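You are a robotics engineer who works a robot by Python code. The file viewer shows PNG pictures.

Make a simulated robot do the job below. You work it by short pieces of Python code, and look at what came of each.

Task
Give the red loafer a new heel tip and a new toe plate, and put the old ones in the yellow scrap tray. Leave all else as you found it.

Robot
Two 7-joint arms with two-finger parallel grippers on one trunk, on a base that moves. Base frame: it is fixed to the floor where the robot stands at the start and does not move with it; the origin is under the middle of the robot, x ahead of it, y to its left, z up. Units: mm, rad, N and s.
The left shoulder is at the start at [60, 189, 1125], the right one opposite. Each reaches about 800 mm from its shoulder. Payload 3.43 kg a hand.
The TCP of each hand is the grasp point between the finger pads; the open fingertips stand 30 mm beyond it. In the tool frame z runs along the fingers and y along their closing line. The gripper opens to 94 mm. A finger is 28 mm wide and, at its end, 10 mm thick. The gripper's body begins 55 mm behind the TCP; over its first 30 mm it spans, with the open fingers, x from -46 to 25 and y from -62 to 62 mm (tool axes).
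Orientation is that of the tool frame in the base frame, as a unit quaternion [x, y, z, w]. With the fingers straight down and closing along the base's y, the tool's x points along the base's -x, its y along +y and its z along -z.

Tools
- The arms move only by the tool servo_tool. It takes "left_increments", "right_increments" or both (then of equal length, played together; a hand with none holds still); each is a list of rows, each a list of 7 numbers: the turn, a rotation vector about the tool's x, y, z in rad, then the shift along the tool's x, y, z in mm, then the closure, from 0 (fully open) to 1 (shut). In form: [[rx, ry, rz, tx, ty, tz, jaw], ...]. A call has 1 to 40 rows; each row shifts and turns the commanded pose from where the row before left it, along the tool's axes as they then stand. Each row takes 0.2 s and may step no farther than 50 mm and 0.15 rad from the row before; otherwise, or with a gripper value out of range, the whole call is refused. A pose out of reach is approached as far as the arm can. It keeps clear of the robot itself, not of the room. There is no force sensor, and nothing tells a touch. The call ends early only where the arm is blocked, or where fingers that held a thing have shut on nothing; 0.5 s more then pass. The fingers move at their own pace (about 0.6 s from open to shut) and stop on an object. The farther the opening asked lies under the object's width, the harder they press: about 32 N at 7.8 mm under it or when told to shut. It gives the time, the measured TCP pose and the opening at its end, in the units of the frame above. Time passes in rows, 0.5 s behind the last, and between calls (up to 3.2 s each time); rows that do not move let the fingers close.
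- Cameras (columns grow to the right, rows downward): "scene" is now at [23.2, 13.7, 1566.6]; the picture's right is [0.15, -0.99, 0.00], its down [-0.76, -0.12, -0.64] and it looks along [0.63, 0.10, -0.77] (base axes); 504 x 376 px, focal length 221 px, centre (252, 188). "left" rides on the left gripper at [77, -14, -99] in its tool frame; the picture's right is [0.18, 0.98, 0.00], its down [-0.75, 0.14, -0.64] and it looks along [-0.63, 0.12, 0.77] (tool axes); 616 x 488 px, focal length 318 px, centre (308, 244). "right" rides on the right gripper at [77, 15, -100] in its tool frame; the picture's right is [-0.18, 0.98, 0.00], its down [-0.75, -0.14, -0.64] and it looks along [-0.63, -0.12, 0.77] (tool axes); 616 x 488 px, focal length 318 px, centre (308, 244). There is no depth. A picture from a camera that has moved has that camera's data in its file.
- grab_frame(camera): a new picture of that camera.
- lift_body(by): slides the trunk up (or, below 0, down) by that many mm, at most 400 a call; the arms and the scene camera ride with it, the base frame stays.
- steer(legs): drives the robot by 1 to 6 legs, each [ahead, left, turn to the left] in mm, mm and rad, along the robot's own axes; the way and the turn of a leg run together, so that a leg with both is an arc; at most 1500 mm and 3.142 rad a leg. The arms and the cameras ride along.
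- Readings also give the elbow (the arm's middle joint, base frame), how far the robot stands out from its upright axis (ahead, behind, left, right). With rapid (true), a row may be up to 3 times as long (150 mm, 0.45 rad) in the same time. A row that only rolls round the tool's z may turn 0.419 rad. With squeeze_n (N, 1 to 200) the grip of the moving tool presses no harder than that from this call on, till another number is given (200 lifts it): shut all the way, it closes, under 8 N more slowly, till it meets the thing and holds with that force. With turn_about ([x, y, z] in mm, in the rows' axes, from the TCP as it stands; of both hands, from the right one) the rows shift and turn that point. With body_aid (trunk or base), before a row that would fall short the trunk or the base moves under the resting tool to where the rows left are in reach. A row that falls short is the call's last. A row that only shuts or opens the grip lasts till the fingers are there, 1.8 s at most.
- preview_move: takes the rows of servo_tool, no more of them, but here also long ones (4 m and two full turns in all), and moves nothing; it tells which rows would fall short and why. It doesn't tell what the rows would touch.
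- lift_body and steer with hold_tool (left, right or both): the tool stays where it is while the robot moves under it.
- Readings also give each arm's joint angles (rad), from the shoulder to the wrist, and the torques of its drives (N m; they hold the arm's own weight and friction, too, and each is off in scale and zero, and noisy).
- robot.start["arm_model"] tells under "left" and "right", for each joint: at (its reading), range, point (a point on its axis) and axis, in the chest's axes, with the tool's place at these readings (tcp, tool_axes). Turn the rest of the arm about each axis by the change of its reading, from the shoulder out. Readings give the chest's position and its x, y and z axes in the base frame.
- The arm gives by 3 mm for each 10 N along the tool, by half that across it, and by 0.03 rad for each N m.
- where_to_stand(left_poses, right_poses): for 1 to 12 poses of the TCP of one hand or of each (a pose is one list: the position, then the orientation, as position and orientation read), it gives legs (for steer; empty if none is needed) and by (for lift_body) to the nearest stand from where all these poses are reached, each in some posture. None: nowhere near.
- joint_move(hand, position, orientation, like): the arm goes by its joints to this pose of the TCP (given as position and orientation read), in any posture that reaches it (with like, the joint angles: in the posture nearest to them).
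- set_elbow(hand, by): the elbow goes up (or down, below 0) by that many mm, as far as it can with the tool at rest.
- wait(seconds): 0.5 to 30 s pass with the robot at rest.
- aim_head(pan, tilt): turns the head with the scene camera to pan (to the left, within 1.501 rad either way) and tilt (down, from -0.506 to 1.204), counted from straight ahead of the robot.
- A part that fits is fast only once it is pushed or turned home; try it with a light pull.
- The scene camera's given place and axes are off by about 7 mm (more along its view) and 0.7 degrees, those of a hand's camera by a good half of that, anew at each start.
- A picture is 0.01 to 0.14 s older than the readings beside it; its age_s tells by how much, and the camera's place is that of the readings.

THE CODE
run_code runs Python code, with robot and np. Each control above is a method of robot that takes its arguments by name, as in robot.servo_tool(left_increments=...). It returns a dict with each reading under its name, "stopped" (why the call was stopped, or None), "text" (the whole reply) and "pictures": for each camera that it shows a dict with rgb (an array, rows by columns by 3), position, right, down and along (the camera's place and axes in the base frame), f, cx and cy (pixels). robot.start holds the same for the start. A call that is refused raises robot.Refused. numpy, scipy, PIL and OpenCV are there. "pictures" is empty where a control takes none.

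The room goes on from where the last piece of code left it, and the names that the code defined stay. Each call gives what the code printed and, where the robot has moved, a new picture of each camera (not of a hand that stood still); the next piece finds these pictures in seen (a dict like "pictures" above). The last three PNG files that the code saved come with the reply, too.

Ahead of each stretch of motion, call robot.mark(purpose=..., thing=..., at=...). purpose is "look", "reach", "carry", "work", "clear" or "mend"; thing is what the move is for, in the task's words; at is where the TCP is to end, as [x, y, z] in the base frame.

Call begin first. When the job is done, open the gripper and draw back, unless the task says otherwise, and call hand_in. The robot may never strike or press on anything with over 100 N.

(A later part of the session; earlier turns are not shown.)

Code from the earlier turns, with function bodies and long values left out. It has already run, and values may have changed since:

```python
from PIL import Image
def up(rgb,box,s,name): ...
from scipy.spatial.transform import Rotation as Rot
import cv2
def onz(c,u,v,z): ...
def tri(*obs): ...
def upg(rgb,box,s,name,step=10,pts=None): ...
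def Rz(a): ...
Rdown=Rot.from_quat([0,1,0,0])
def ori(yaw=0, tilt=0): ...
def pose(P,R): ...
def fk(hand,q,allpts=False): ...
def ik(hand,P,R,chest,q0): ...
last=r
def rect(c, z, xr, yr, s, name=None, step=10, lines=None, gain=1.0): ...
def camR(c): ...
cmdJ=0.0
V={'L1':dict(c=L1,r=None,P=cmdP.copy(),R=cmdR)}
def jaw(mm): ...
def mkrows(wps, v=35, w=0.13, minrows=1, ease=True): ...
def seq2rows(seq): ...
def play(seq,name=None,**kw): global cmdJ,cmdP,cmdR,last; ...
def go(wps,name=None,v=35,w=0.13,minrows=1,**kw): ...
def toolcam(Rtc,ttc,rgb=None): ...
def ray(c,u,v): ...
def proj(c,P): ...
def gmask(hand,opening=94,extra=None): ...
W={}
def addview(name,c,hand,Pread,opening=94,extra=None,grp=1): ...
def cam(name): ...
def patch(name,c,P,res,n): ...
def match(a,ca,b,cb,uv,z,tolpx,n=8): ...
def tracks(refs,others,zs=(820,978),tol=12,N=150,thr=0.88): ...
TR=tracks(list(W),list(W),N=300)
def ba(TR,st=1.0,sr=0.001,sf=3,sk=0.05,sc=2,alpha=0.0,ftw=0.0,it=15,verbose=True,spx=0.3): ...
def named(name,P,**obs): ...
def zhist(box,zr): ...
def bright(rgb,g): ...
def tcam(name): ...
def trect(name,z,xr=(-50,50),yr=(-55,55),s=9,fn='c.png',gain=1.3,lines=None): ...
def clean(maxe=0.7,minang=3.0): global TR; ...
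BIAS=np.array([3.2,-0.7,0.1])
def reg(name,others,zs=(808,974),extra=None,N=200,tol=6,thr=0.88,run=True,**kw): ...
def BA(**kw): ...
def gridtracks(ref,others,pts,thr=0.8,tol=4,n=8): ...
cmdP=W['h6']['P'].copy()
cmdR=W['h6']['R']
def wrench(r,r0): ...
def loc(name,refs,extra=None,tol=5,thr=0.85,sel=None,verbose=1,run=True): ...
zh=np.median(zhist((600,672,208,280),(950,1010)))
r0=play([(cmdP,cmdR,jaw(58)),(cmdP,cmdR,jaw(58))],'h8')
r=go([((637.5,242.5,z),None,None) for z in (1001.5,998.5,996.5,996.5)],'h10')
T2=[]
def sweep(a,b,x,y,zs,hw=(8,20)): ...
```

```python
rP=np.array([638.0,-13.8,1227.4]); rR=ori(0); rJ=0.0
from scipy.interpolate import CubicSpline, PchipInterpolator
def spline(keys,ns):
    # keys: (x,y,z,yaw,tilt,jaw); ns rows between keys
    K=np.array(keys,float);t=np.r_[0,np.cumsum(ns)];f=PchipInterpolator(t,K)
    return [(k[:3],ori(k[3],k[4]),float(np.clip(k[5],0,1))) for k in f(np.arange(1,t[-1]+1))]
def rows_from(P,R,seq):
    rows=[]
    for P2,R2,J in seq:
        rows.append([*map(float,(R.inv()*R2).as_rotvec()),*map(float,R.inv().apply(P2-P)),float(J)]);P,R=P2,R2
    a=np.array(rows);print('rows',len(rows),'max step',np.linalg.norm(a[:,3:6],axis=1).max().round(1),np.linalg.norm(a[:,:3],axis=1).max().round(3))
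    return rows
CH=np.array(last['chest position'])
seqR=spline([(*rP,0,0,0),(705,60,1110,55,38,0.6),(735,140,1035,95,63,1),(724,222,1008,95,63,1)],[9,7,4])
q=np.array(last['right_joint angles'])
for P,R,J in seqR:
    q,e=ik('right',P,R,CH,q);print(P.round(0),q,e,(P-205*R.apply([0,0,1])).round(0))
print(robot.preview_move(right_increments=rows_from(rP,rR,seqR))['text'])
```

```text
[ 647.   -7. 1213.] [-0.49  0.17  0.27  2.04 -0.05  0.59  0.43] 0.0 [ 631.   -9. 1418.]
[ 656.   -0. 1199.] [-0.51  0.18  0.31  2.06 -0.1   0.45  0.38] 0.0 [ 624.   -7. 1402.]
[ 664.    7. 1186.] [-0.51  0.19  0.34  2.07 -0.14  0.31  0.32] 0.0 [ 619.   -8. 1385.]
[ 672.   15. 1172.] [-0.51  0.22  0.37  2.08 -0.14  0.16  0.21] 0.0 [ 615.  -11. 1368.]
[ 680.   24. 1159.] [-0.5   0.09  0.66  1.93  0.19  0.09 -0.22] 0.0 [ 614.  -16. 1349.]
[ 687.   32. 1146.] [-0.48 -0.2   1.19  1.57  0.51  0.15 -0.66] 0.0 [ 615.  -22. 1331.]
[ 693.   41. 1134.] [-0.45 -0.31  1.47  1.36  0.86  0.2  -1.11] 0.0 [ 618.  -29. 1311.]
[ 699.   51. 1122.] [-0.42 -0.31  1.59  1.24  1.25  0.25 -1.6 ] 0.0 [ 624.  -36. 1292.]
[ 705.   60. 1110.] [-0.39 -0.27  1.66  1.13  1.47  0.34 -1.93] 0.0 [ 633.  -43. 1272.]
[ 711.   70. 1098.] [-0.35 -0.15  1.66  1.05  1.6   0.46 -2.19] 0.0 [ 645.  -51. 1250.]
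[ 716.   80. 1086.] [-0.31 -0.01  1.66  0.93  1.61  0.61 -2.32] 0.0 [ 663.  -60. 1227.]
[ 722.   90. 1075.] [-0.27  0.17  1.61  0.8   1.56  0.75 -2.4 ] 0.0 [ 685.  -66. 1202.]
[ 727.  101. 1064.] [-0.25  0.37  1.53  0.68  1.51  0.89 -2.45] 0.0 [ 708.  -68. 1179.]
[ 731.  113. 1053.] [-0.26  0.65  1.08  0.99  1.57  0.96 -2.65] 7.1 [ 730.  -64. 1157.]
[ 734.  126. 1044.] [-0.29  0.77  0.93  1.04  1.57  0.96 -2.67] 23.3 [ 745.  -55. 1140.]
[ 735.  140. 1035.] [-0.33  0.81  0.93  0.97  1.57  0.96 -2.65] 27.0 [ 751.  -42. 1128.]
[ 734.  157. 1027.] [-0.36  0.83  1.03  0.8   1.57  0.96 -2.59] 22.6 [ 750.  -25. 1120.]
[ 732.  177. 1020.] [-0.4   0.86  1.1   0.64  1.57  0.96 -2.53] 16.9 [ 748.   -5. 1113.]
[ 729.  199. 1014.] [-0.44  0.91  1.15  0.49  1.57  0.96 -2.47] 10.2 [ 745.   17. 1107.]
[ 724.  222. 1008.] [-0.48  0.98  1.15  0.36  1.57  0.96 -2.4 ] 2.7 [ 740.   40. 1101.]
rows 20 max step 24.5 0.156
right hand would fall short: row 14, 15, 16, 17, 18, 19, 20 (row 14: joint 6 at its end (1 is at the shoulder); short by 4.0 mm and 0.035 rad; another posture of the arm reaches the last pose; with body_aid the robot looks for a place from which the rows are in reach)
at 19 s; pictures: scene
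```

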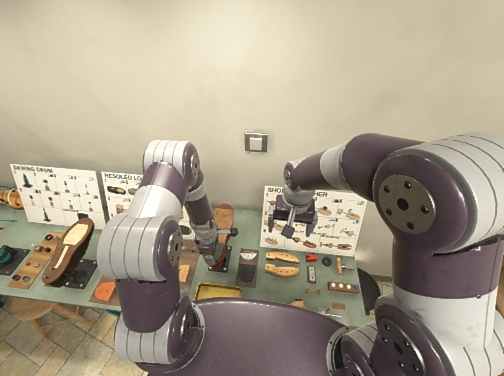

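```python
seqR=spline([(*rP,0,0,0),(690,25,1160,27,24,0.4),(735,75,1095,48,48,0.8),(735,160,1030,93,63,1),(724,222,1008,95,63,1)],[6,5,7,3])
q=np.array(last['right_joint angles'])
for P,R,J in seqR:
    q,e=ik('right',P,R,CH,q);print(P.round(0),q,e,'wrist',(P-205*R.apply([0,0,1])).round(0),'cam',(P+R.apply([77,15,-100])).round(0))
print(robot.preview_move(right_increments=rows_from(rP,rR,seqR))['text'])
```

```text
[ 647.   -9. 1217.] [-0.49  0.17  0.26  2.04 -0.04  0.62  0.44] 0.0 wrist [ 634.  -10. 1422.] cam [ 562.   -1. 1312.]
[ 655.   -3. 1206.] [-0.5   0.18  0.29  2.05 -0.09  0.51  0.41] 0.0 wrist [ 629.   -7. 1409.] cam [ 565.   -3. 1295.]
[ 664.    3. 1195.] [-0.51  0.19  0.32  2.06 -0.14  0.39  0.39] 0.0 wrist [ 624.   -7. 1396.] cam [ 568.   -5. 1278.]
[ 672.   10. 1184.] [-0.51  0.2   0.35  2.06 -0.2   0.27  0.38] 0.0 wrist [ 620.   -7. 1381.] cam [ 572.   -7. 1259.]
[ 681.   17. 1172.] [-0.51  0.2   0.41  2.05 -0.29  0.14  0.4 ] 0.0 wrist [ 617.   -9. 1365.] cam [ 577.  -10. 1240.]
[ 690.   25. 1160.] [-0.51  0.13  0.61  1.94 -0.38  0.04  0.41] 0.0 wrist [ 616.  -13. 1347.] cam [ 584.  -12. 1220.]
[ 700.   34. 1147.] [-0.49  0.09  0.78  1.84 -0.33 -0.08  0.28] 0.0 wrist [ 616.  -18. 1327.] cam [ 594.  -13. 1198.]
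[ 712.   43. 1134.] [-0.47  0.13  0.85  1.8  -0.35 -0.24  0.22] 0.0 wrist [ 618.  -23. 1303.] cam [ 606.  -14. 1173.]
[ 723.   53. 1120.] [-0.45  0.19  0.89  1.75 -0.4  -0.39  0.19] 0.0 wrist [ 622.  -29. 1278.] cam [ 618.  -13. 1148.]
[ 732.   64. 1107.] [-0.43  0.26  0.93  1.69 -0.46 -0.53  0.17] 0.0 wrist [ 628.  -34. 1254.] cam [ 631.  -11. 1125.]
[ 735.   75. 1095.] [-0.41  0.33  0.95  1.64 -0.55 -0.64  0.16] 0.0 wrist [ 633.  -38. 1232.] cam [ 640.   -8. 1105.]
[ 735.   86. 1084.] [-0.38  0.41  0.95  1.59 -0.68 -0.73  0.16] 0.0 wrist [ 641.  -43. 1213.] cam [ 649.   -8. 1087.]
[ 735.   97. 1074.] [-0.35  0.5   0.92  1.52 -0.85 -0.8   0.18] 0.0 wrist [ 656.  -49. 1195.] cam [ 662.   -7. 1071.]
[ 735.  107. 1065.] [-0.31  0.61  0.88  1.44 -1.03 -0.87  0.22] 0.0 wrist [ 676.  -54. 1177.] cam [ 678.   -5. 1055.]
[ 735.  119. 1055.] [-0.3   0.72  0.82  1.36 -1.21 -0.93  0.27] 0.0 wrist [ 698.  -53. 1160.] cam [ 694.   -0. 1040.]
[ 735.  131. 1047.] [-0.29  0.83  0.75  1.27 -1.36 -0.98  0.32] 0.0 wrist [ 719.  -48. 1145.] cam [ 709.    9. 1027.]
[ 735.  145. 1038.] [-0.31  0.93  0.69  1.19 -1.45 -1.02  0.37] 0.0 wrist [ 736.  -37. 1133.] cam [ 721.   21. 1016.]
[ 735.  160. 1030.] [-0.33  1.    0.65  1.13 -1.49 -1.03  0.41] 0.0 wrist [ 745.  -22. 1123.] cam [ 727.   35. 1007.]
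[ 733.  178. 1022.] [-0.37  1.05  0.63  1.08 -1.48 -1.02  0.43] 0.0 wrist [ 746.   -4. 1115.] cam [727.  53. 999.]
[ 729.  199. 1015.] [-0.42  1.09  0.61  1.04 -1.46 -1.01  0.45] 0.0 wrist [ 744.   17. 1108.] cam [724.  74. 992.]
[ 724.  222. 1008.] [-0.47  1.14  0.59  1.   -1.43 -0.99  0.47] 0.0 wrist [ 740.   40. 1101.] cam [720.  97. 985.]
rows 21 max step 24.4 0.152
every row is in reach
at 19 s; pictures: scene
```

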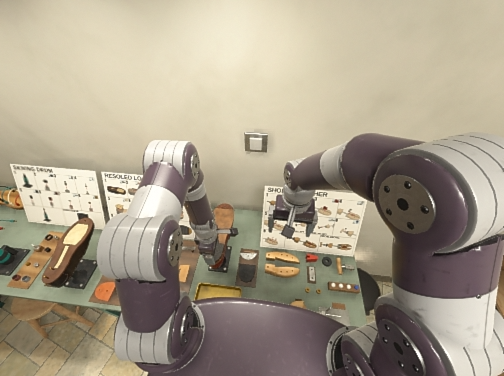

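```python
VR={}
def play2(seqL=None,seqR=None,name=None,**kw):
    global cmdP,cmdR,cmdJ,rP,rR,rJ,last
    n=max(len(seqL or []),len(seqR or []));a={}
    if seqL: seqL=seqL+[seqL[-1]]*(n-len(seqL));a['left_increments']=rows_from(cmdP,cmdR,seqL)
    if seqR: seqR=seqR+[seqR[-1]]*(n-len(seqR));a['right_increments']=rows_from(rP,rR,seqR)
    r=robot.servo_tool(**a,**kw);last=r
    if seqL: cmdP,cmdR,cmdJ=seqL[-1]
    if seqR: rP,rR,rJ=seqR[-1]
    print(name,'t',r['t'],'stop',r['stopped'])
    for h,D,P,R in(('left',V,cmdP,cmdR),('right',VR,rP,rR)):
        c=r['pictures'].get(h) or robot.grab_frame(camera=h)['pictures'][h]
        if name: D[name]=dict(c=c,r=r,P=np.array(P),R=R)
        print('  ',h,'cmd',np.round(P,1),'meas',r[h+'_position'],'rot err',(Rot.from_quat(r[h+'_orientation'])*R.inv()).as_rotvec().round(4),'open',r[h+'_opening'],'\n      q',r[h+'_joint angles'],'tq',r[h+'_joint torques'])
    return r
seqR=spline([(*rP,0,0,0),(690,25,1160,27,24,0.4),(737,75,1090,48,48,0.8),(742,160,1018,95,67,1),(728,224,999,100,68,1)],[6,5,8,3])
pv=robot.preview_move(right_increments=rows_from(rP,rR,seqR))['text'];print(pv)
if pv.startswith('every'):
    robot.mark(purpose="reach",thing="red loafer, to hold it down on its last",at=[728,224,999])
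    rR0=play2(None,seqR,'r1')
```

```text
rows 22 max step 25.5 0.133
every row is in reach
rows 22 max step 25.5 0.133
r1 t 24.5 stop None
   left cmd [637.5 242.5 996.5] meas [636.2, 242.8, 997.0] rot err [-0.0029  0.0027  0.0004] open 73.6 
      q [0.086, 0.529, 0.731, 1.847, 0.009, 0.037, 1.534] tq [-0.46, -11.87, -9.36, -1.12, -0.14, -0.57, 0.12]
   right cmd [728. 224. 999.] meas [725.7, 221.9, 998.7] rot err [ 0.0012  0.0019 -0.0026] open 0.0 
      q [-0.445, 1.192, 0.705, 0.723, -1.539, -1.105, 0.567] tq [0.32, -17.34, -8.63, -3.48, 0.47, -1.01, 0.0]
at 25 s; pictures: scene, right
```

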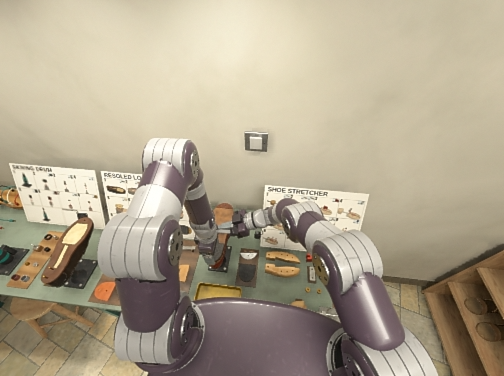

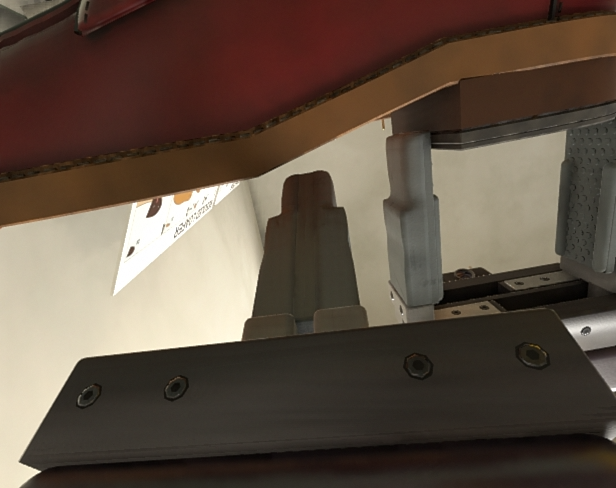

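```python
def flip(fn): Image.open(fn).rotate(180).save(fn)
upg(bright(VR['r1']['c']['rgb'],1.7),(370,50,616,200),5,'a.png',20)
Image.fromarray(V['r1']['c']['rgb']).resize((1232,976),Image.BICUBIC).save('b.png')
```

```text
at 25 s; pictures: a.png, b.png
```

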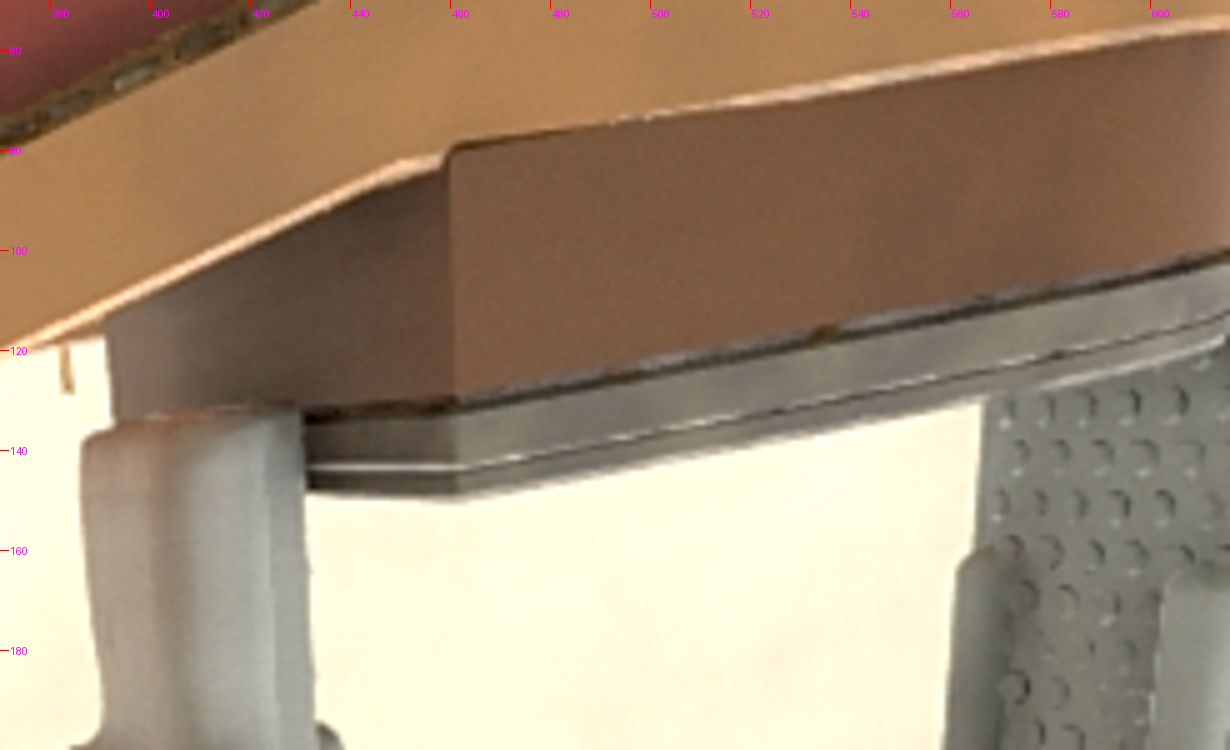

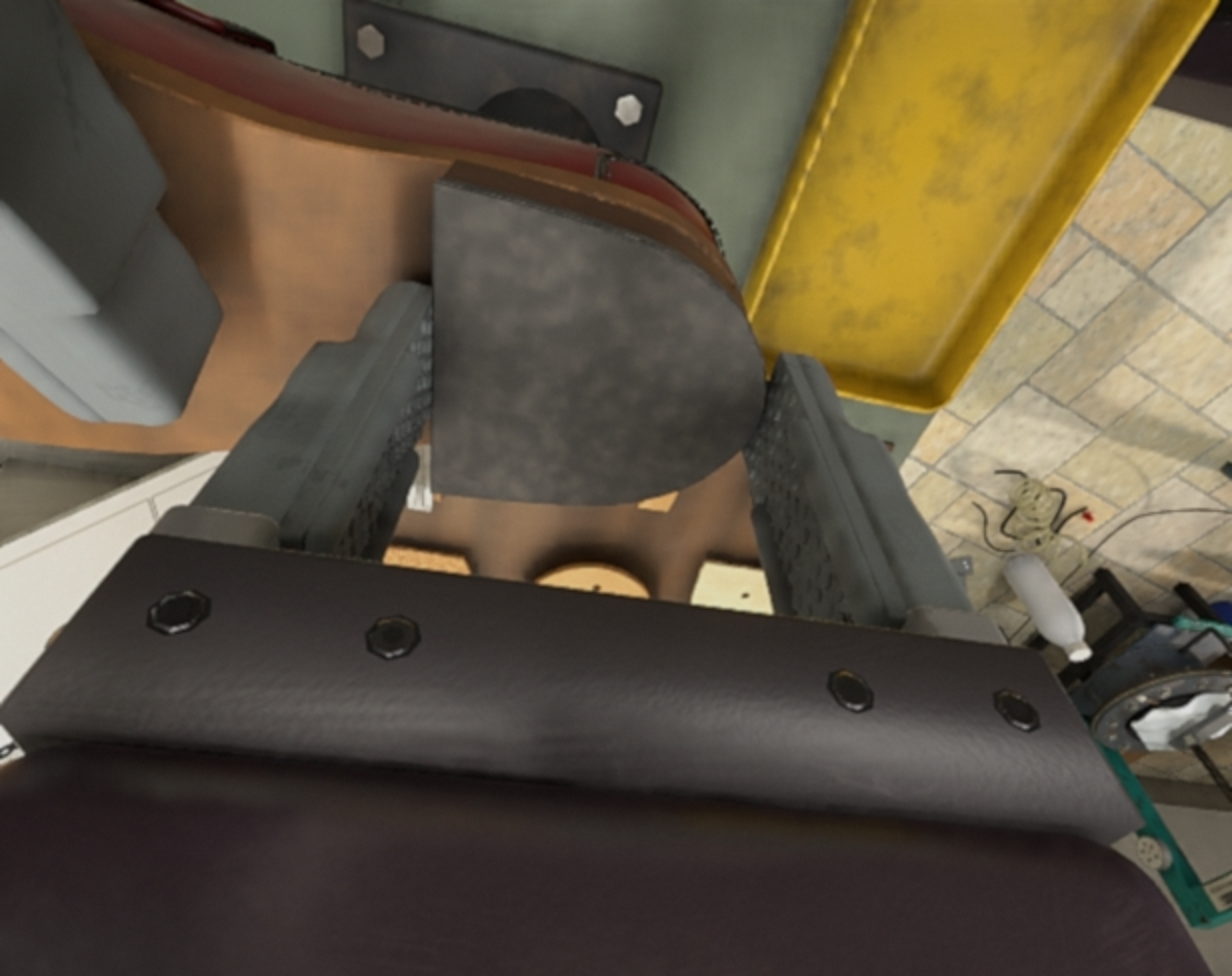

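```python
def wrench(r,r0,h='left'):
    q=np.array(r[h+'_joint angles']);P,A=fk(h,q);J=np.zeros((3,7))
    for i in range(7):
        d=np.zeros(7);d[i]=1e-4;P2,A2=fk(h,q+d);J[:,i]=(P2-P)/1e-4/1000
    dt=np.array(r[h+'_joint torques'])-np.array(r0[h+'_joint torques']);w=np.array([1,1,1,1,3,3,3.])
    return np.linalg.lstsq((J*w).T,dt*w,rcond=None)[0].round(1)
robot.mark(purpose="work",thing="red loafer, hold it down on its last",at=[728,224,987])
r=play2(None,[(np.array((728,224,z)),rR,1.0) for z in (993,989,986.5,985)],'r2');print(wrench(r,rR0,'right'),wrench(r,rR0))
Image.fromarray(V['r2']['c']['rgb']).save('b.png')
```

```text
rows 4 max step 6.0 0.0
r2 t 25.4 stop None
   left cmd [637.5 242.5 996.5] meas [636.1, 242.5, 996.9] rot err [-0.0001  0.0028  0.0032] open 73.7 
      q [0.086, 0.532, 0.731, 1.84, 0.023, 0.04, 1.524] tq [-1.21, -11.0, -8.96, -0.35, -0.18, 0.28, 0.0]
   right cmd [728 224 985] meas [725.1, 221.9, 991.2] rot err [ 0.0067 -0.0019  0.0013] open 0.0 
      q [-0.443, 1.241, 0.682, 0.691, -1.538, -1.114, 0.565] tq [0.83, -11.07, -5.27, -1.83, -0.02, 1.73, 0.02]
[  4.3   3.2 -15.1] [-2.8 -2.9  2.2]
at 25 s; pictures: scene, right, b.png
```

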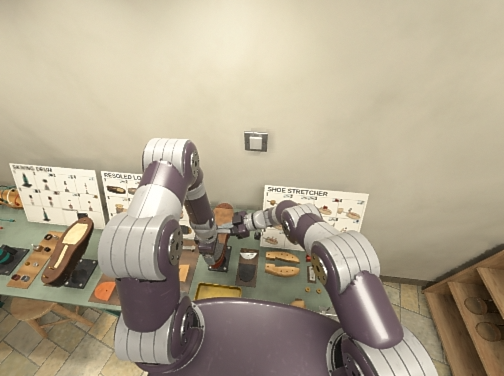

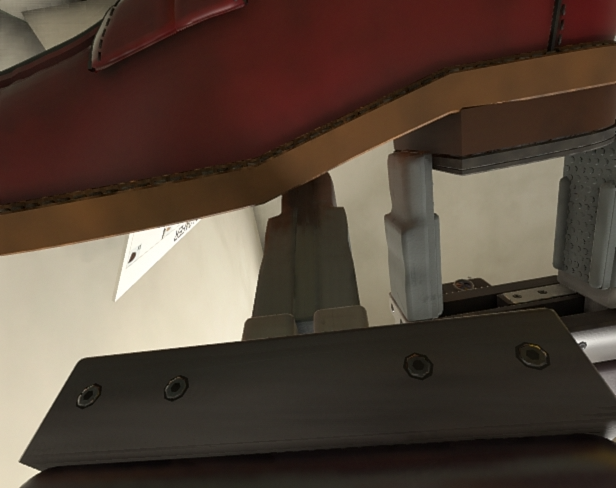

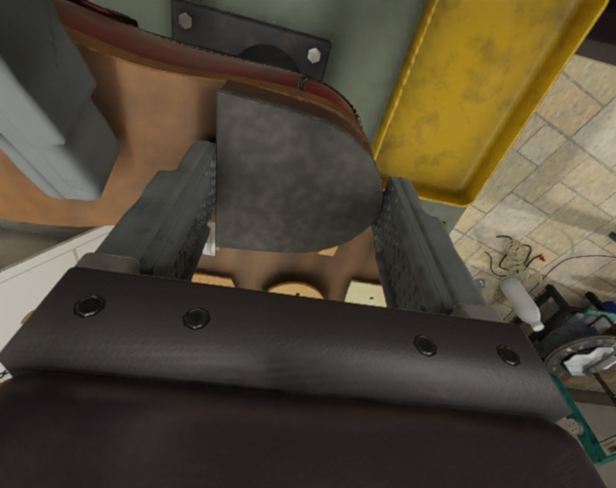

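```python
robot.mark(purpose="work",thing="old heel tip",at=[637.5,242.5,1020])
r=play2([(np.array((637.5,242.5,z)),cmdR,cmdJ) for z in (997.5,1000,1002.5,1005)],[(np.array((728,224,z)),rR,1.0) for z in (982,980,979)],'r3');print(wrench(r,rR0,'right'),wrench(r,rR0))
upg(bright(VR['r3']['c']['rgb'],1.7),(370,50,616,220),5,'a.png',20)
```

```text
rows 4 max step 2.5 0.0
rows 4 max step 3.0 0.0
r3 t 27.3 stop None
   left cmd [ 637.5  242.5 1005. ] meas [635.9, 242.5, 1004.6] rot err [-0.     -0.      0.0004] open 73.6 
      q [0.091, 0.51, 0.721, 1.855, 0.014, 0.059, 1.524] tq [-0.4, -12.42, -9.62, -0.46, -0.12, -0.16, 0.11]
   right cmd [728 224 979] meas [727.4, 222.7, 991.3] rot err [ 0.0263 -0.0062  0.0076] open 0.0 
      q [-0.438, 1.267, 0.67, 0.672, -1.534, -1.133, 0.559] tq [1.78, -5.4, -1.31, 0.29, -0.99, 4.37, 0.17]
[  7.2   3.4 -28.8] [-1.9 -0.   4.4]
at 27 s; pictures: scene, left, a.png
```

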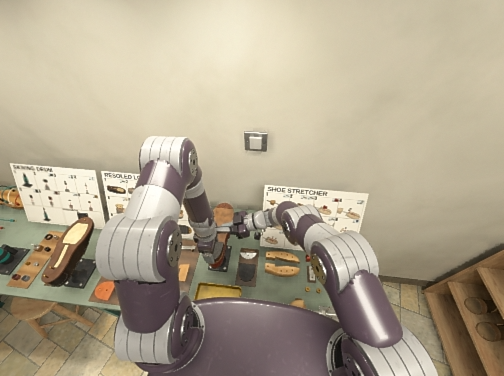

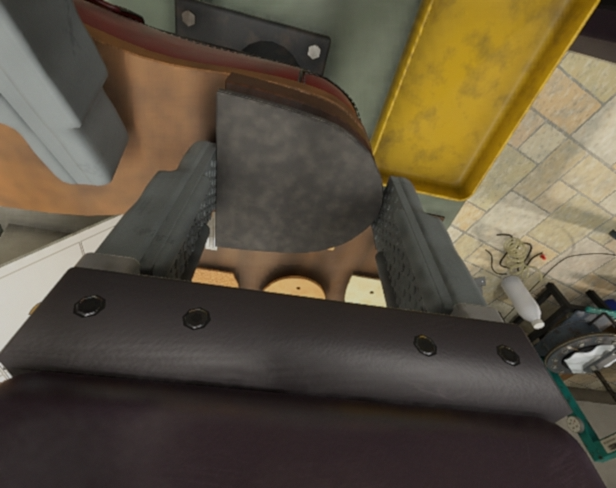

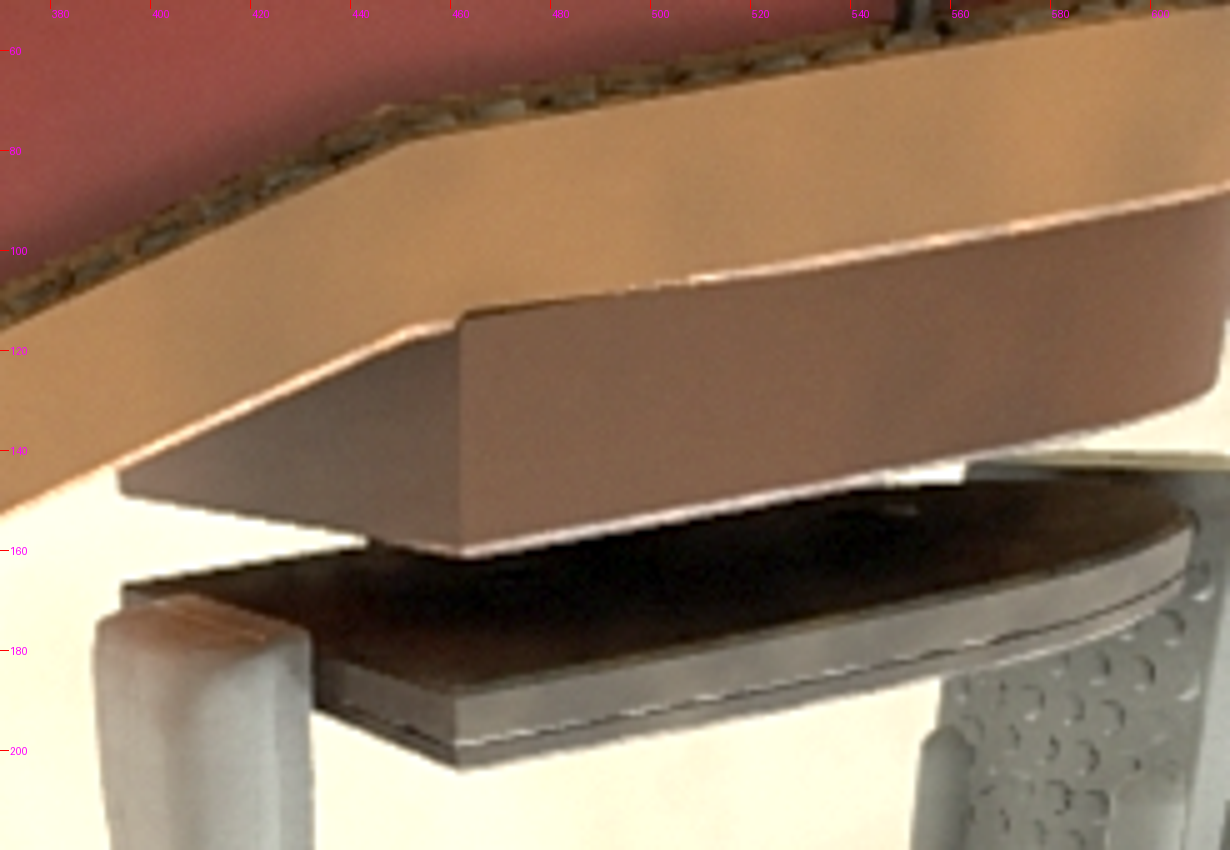

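```python
r=play2([(np.array((637.5,242.5,z)),cmdR,cmdJ) for z in (1011,1020,1030)],[(np.array((728,224,z)),rR,1.0) for z in (979,981,985)],'r4');print(wrench(r,rR0,'right'),wrench(r,rR0))
upg(bright(VR['r4']['c']['rgb'],2.5),(370,100,616,280),5,'a.png',20)
rect(cam('L0'),830,(420,600),(100,330),4,'b.png',20)
print('bench-level',np.percentile(zhist((400,900),(-300,700),(795,840)),[5,15,30,50,70,90]))
```

```text
rows 3 max step 10.0 0.0
rows 3 max step 4.0 0.0
r4 t 28.9 stop None
   left cmd [ 637.5  242.5 1030. ] meas [636.9, 243.7, 1029.9] rot err [-0.0029  0.0027  0.0004] open 73.6 
      q [0.087, 0.431, 0.695, 1.909, 0.003, 0.11, 1.538] tq [-0.59, -12.09, -9.99, -1.25, -0.03, -0.06, 0.05]
   right cmd [728 224 985] meas [727.3, 223.0, 991.8] rot err [ 0.0147 -0.0036 -0.0001] open 0.0 
      q [-0.442, 1.243, 0.684, 0.693, -1.532, -1.119, 0.559] tq [1.45, -10.57, -4.7, -1.34, -0.43, 1.62, 0.11]
[  2.9   0.1 -14.5] [-1.5 -0.8  4. ]
Traceback (most recent call last):
  File "code33", line 5, in <module>
    print('bench-level',np.percentile(zhist((400,900),(-300,700),(795,840)),[5,15,30,50,70,90]))
                                      ~~~~~^^^^^^^^^^^^^^^^^^^^^^^^^^^^^^^^
TypeError: zhist() takes 2 positional arguments but 3 were given
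at 29 s; pictures: scene, left, a.png, b.png
```

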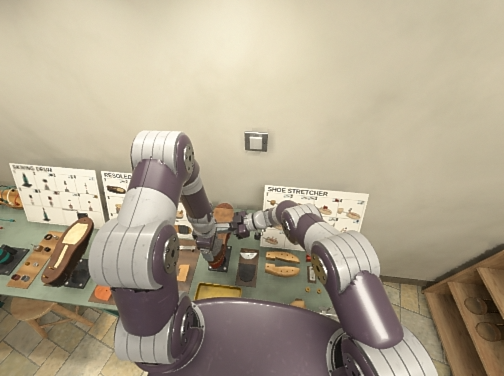

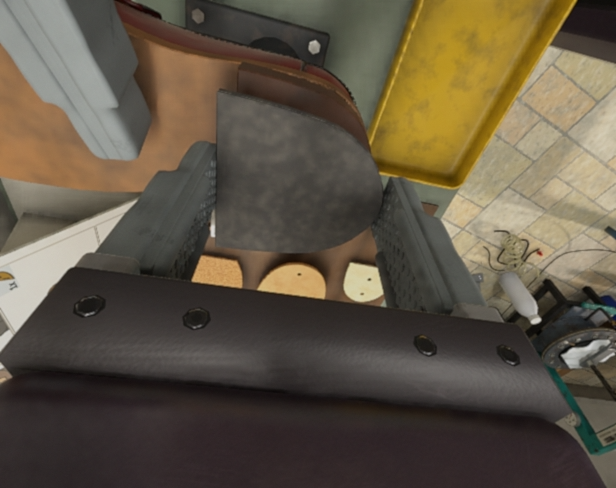

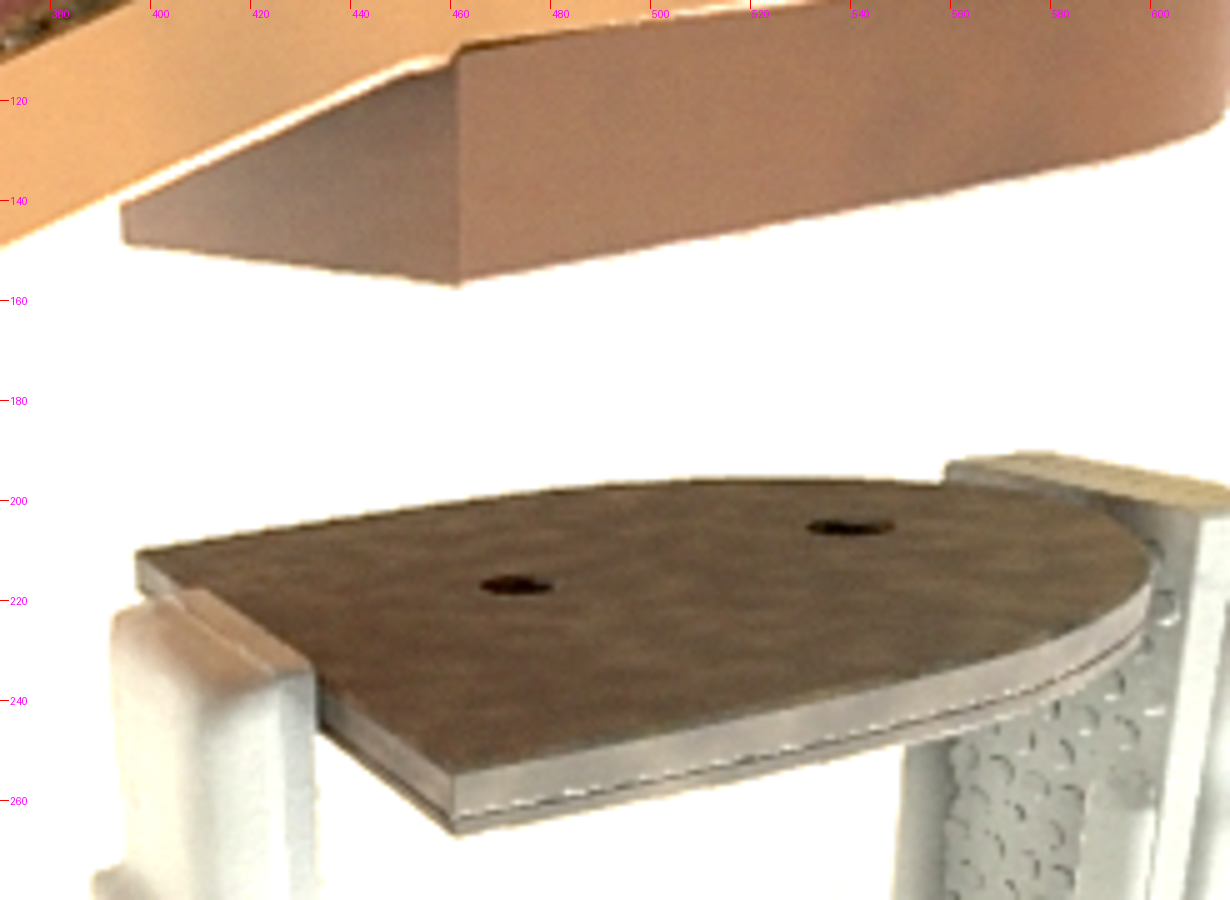

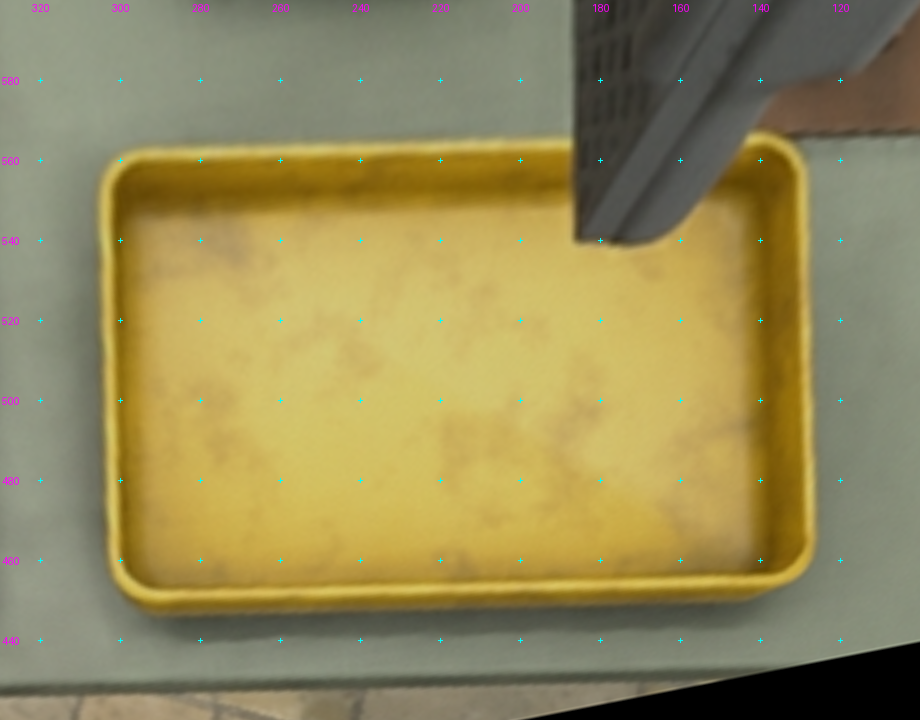

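```python
print('bench-level',np.percentile(zhist((400,900,-300,700),(795,840)),[5,15,30,50,70,90]))
for x,y in((510,230),(530,270),(490,200)): print(sweep('L0','h3',x,y,np.arange(790,830,.25),(15,20)),sweep('L0','h7',x,y,np.arange(790,830,.25),(15,20)))
rect(cam('h7'),828,(420,600),(100,330),4,'b.png',20)
seq=spline([(*cmdP,93.3,0,cmdJ),(545,238,1022,62,0,cmdJ),(510,233,955,22,0,cmdJ),(509,232,875,2,0,cmdJ)],[6,6,4])
print(robot.preview_move(left_increments=rows_from(cmdP,cmdR,seq+[(np.array((509,232,838)),ori(2),cmdJ),(np.array((509,166,838)),ori(2),cmdJ)]))['text'])
print([s[0].round(0) for s in seq])
```

```text
bench-level [800.   801.93 811.26 813.   814.74 824.6 ]
(801.0, 0.94) (800.8, 0.94)
(801.0, 0.89) (800.8, 0.94)
(800.8, 0.94) (800.8, 0.95)
rows 18 max step 66.0 0.124
every row is in reach
[array([ 618.,  242., 1030.]), array([ 599.,  241., 1029.]), array([ 582.,  240., 1028.]), array([ 568.,  240., 1026.]), array([ 555.,  239., 1024.]), array([ 545.,  238., 1022.]), array([ 537.,  237., 1017.]), array([ 529.,  236., 1009.]), array([521., 235., 998.]), array([516., 234., 984.]), array([512., 234., 970.]), array([510., 233., 955.]), array([510., 233., 939.]), array([509., 232., 919.]), array([509., 232., 898.]), array([509., 232., 875.])]
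at 29 s; pictures: scene, b.png
```

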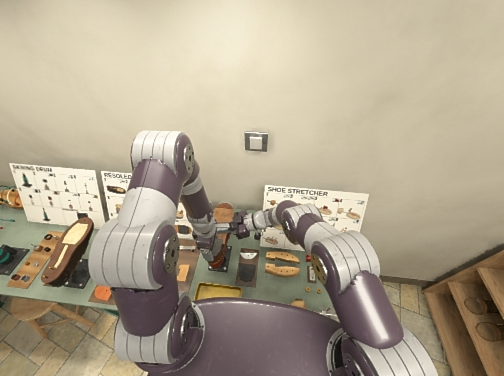

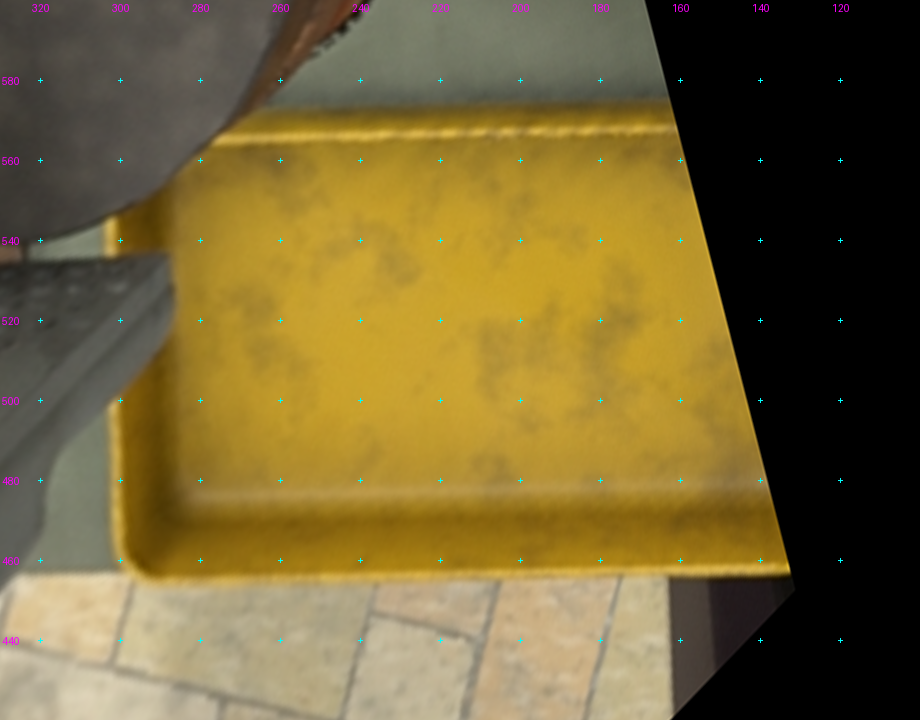

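```python
for t in TR:
    if 'name' not in t and t['P'][2]>900: t['gone']=True
seqL=spline([(*cmdP,93.3,0,cmdJ),(545,238,1022,62,0,cmdJ),(512,234,955,24,0,cmdJ),(511,233,862,2,0,cmdJ),(511,233,838,2,0,cmdJ),(511,233,833.5,2,0,cmdJ)],[5,5,4,2,1])
seqR=spline([(*rP,100,68,1),(729,224,1001,99,68,1),(748,222,1007,89,65.5,1),(769,221,1003,79,63,1),(770,221,991,78,63,1)],[3,3,3,4])
pv=robot.preview_move(left_increments=rows_from(cmdP,cmdR,seqL),right_increments=rows_from(rP,rR,seqR+[seqR[-1]]*(len(seqL)-len(seqR))))['text'];print(pv)
if pv.startswith('every'):
    robot.mark(purpose="carry",thing="old heel tip to the yellow scrap tray",at=[511,233,833])
    r=play2(seqL,seqR,'t1');print(wrench(r,rR0,'right'))
```

```text
rows 17 max step 26.1 0.141
rows 17 max step 8.7 0.071
every row is in reach
rows 17 max step 26.1 0.141
rows 17 max step 8.7 0.071
t1 t 32.7 stop None
   left cmd [511.  233.  833.5] meas [509.0, 233.9, 834.0] rot err [-0.002   0.002  -0.0009] open 73.6 
      q [0.094, 0.929, 1.211, 1.438, 0.0, -0.435, -0.061] tq [-0.13, -10.99, -4.28, 1.66, -0.1, -0.14, 0.12]
   right cmd [770. 221. 991.] meas [769.2, 220.3, 996.6] rot err [ 0.0074 -0.004   0.0032] open 0.0 
      q [-0.483, 1.059, 0.826, 0.794, -1.141, -0.859, 0.464] tq [-0.16, -10.86, -4.55, -0.93, -0.38, 0.87, -0.04]
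[  0.7   2.1 -12.4]
at 33 s; pictures: scene, right, left
```

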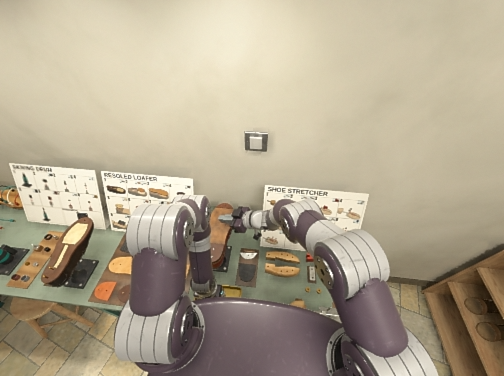

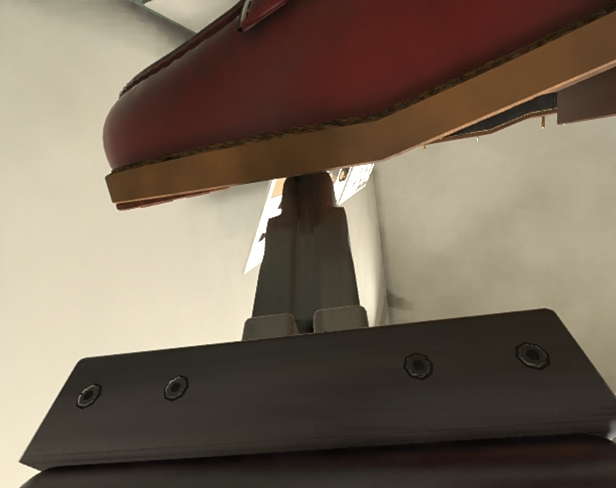

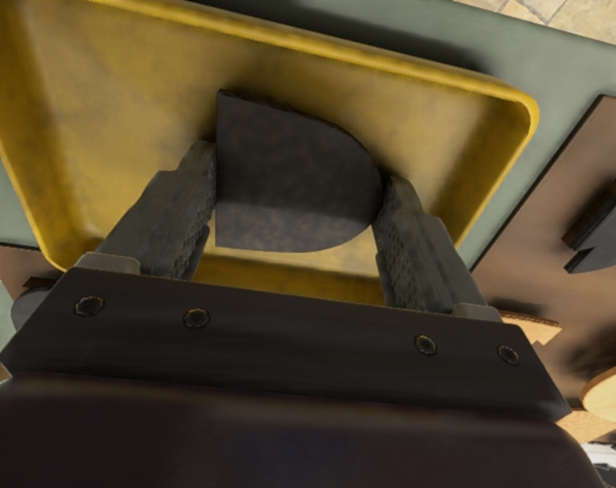

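```python
upg(bright(VR['t1']['c']['rgb'],1.3),(95,150,295,230),6,'a.png')
robot.mark(purpose="clear",thing="old heel tip in the yellow scrap tray",at=[511,233,833])
P=cmdP-[0,0,1.5]
play2([(P,cmdR,cmdJ),(P,cmdR,jaw(84))],None,'t2')
robot.mark(purpose="reach",thing="old toe plate",at=[852,244,1000])
seqL=spline([(*cmdP,2,0,cmdJ),(511,233,875,2,0,cmdJ),(522,238,1010,-12,0,cmdJ),(615,250,1065,-32,0,cmdJ)],[2,4,4])
r=play2(seqL,None,'g1')
upg(bright(V['g1']['c']['rgb'],1.3),(180,60,420,260),5,'b.png',20)
```

```text
rows 2 max step 1.5 0.0
t2 t 33.4 stop None
   left cmd [511. 233. 832.] meas [509.9, 233.1, 833.4] rot err [-0.002  -0.     -0.0029] open 83.5 
      q [0.091, 0.93, 1.21, 1.435, 0.0, -0.435, -0.059] tq [-0.68, -9.38, -2.49, 2.02, 0.17, 0.25, 0.15]
   right cmd [770. 221. 991.] meas [769.4, 220.1, 996.6] rot err [ 0.0081 -0.0048  0.0043] open 0.0 
      q [-0.483, 1.061, 0.826, 0.792, -1.143, -0.859, 0.466] tq [0.36, -11.22, -3.88, -1.02, -0.4, 0.97, -0.01]
rows 10 max step 38.8 0.098
g1 t 35.2 stop stopped in row 7 (left hand): the arm was blocked (arm near the robot's body); the commanded pose is now the measured one
   left cmd [ 615.  250. 1065.] meas [518.4, 236.6, 992.9] rot err [-0.0039  0.0011  0.4043] open 84.1 
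      q [0.11, 0.288, 1.084, 2.047, -0.012, -0.283, -0.255] tq [-0.31, -8.72, -7.13, 0.41, 0.02, -0.18, 0.11]
   right cmd [770. 221. 991.] meas [769.7, 221.2, 995.3] rot err [ 0.0083 -0.0033  0.0019] open 0.0 
      q [-0.485, 1.058, 0.827, 0.796, -1.141, -0.86, 0.464] tq [-0.31, -16.69, -8.5, -3.16, 0.31, -0.81, -0.07]
at 35 s; pictures: scene, left, a.png, b.png
```

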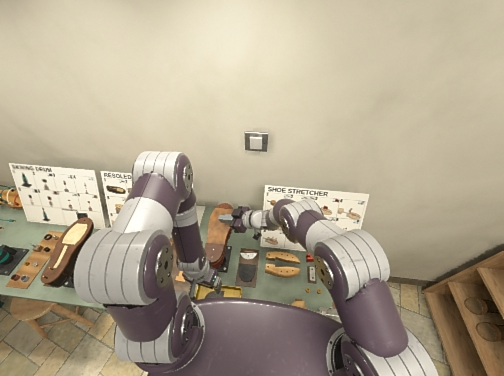

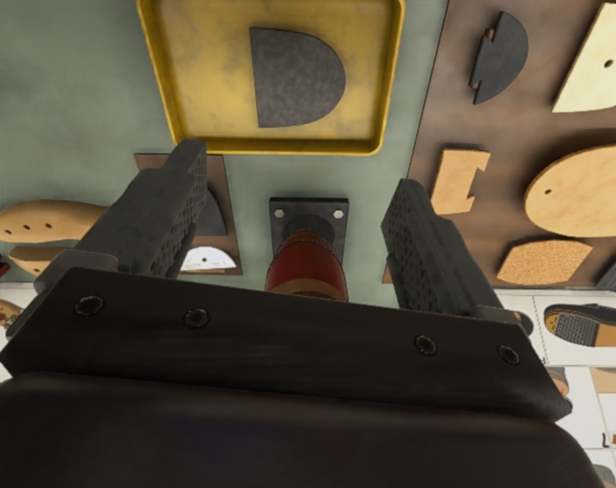

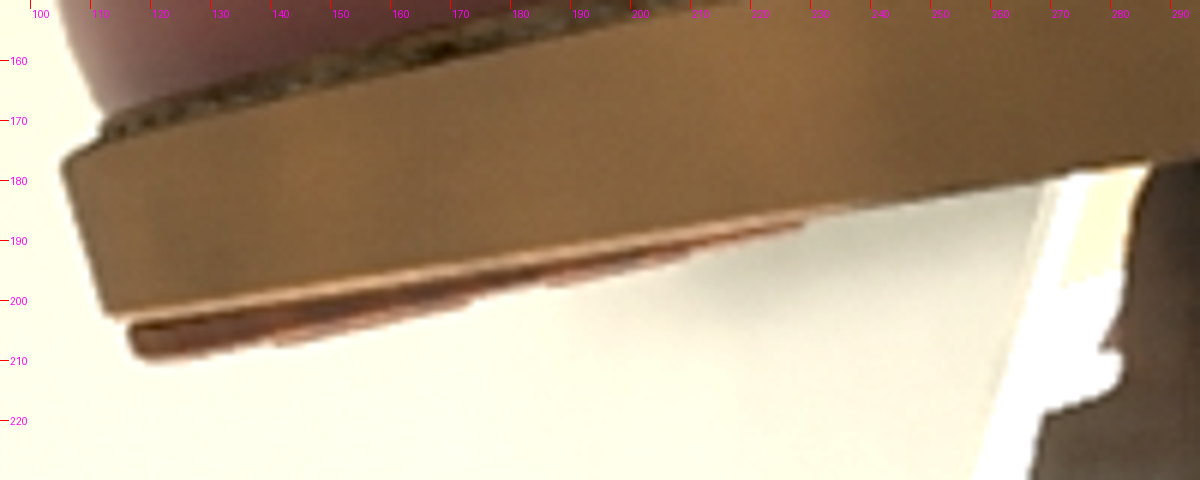

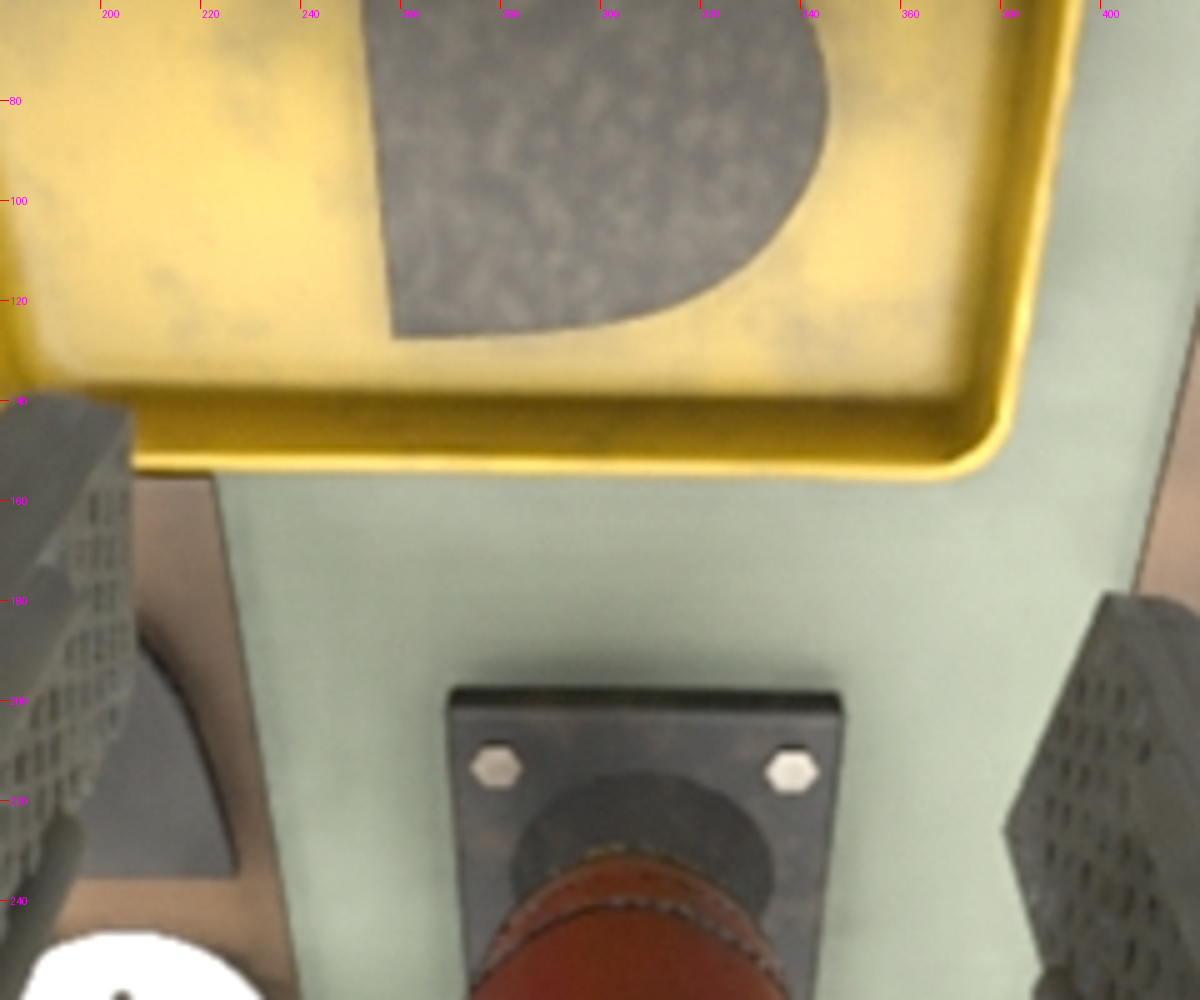

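```python
loc('g1',None)
cmdP=W['g1']['P'].copy();cmdR=W['g1']['R'];rP=np.array([770,221,995.4])
def yawof(R): return (R*Rdown.inv()).as_euler('zyx',degrees=True)[0]
def safe(seqL=None,seqR=None,name=None,**kw):
    n=max(len(seqL or []),len(seqR or []));a={}
    if seqL:a['left_increments']=rows_from(cmdP,cmdR,seqL+[seqL[-1]]*(n-len(seqL)))
    if seqR:a['right_increments']=rows_from(rP,rR,seqR+[seqR[-1]]*(n-len(seqR)))
    pv=robot.preview_move(**a)['text']
    if not pv.startswith('every'): print('NOT RUN',pv);raise RuntimeError('preview')
    return play2(seqL,seqR,name,**kw)
seqL=spline([(*cmdP,yawof(cmdR),0,cmdJ),(555,241,1008,-18,0,cmdJ),(615,250,1065,-32,0,cmdJ)],[2,3])
r=safe(seqL,None,'g2')
loc('g2',None)
upg(bright(V['g2']['c']['rgb'],1.3),(180,60,420,260),5,'b.png',20)
```

```text
matched 58
kept 242 of 244
g1 P [520.83 236.38 992.43] -Pc [ 1.1  1.1 -0.1] -Pr [-0.8  0.5 -0.6] -cmd [-94.2 -13.6 -72.6] ypr [-8.82 -0.08 -0.3 ]
rows 5 max step 32.0 0.082
rows 5 max step 32.0 0.082
g2 t 37.2 stop None
   left cmd [ 615.  250. 1065.] meas [611.0, 250.3, 1065.0] rot err [-0.0025 -0.0014 -0.0028] open 84.1 
      q [0.119, 0.208, 0.785, 1.99, 0.005, 0.155, -0.684] tq [-0.6, -10.35, -9.86, -1.36, -0.14, -0.19, 0.14]
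   right cmd [770.  221.  995.4] meas [769.9, 220.1, 996.5] rot err [ 0.0093 -0.0046  0.0012] open 0.0 
      q [-0.485, 1.056, 0.827, 0.798, -1.141, -0.859, 0.464] tq [0.4, -15.95, -8.7, -3.4, 0.29, -0.93, 0.01]
matched 39
kept 242 of 242
g2 P [ 614.53  249.96 1064.57] -Pc [ 0.3 -0.2  0.3] -Pr [ 0.3  0.4 -0.5] -cmd [-0.5 -0.  -0.4] ypr [-32.09  -0.02  -0.21]
at 37 s; pictures: scene, left, b.png
```

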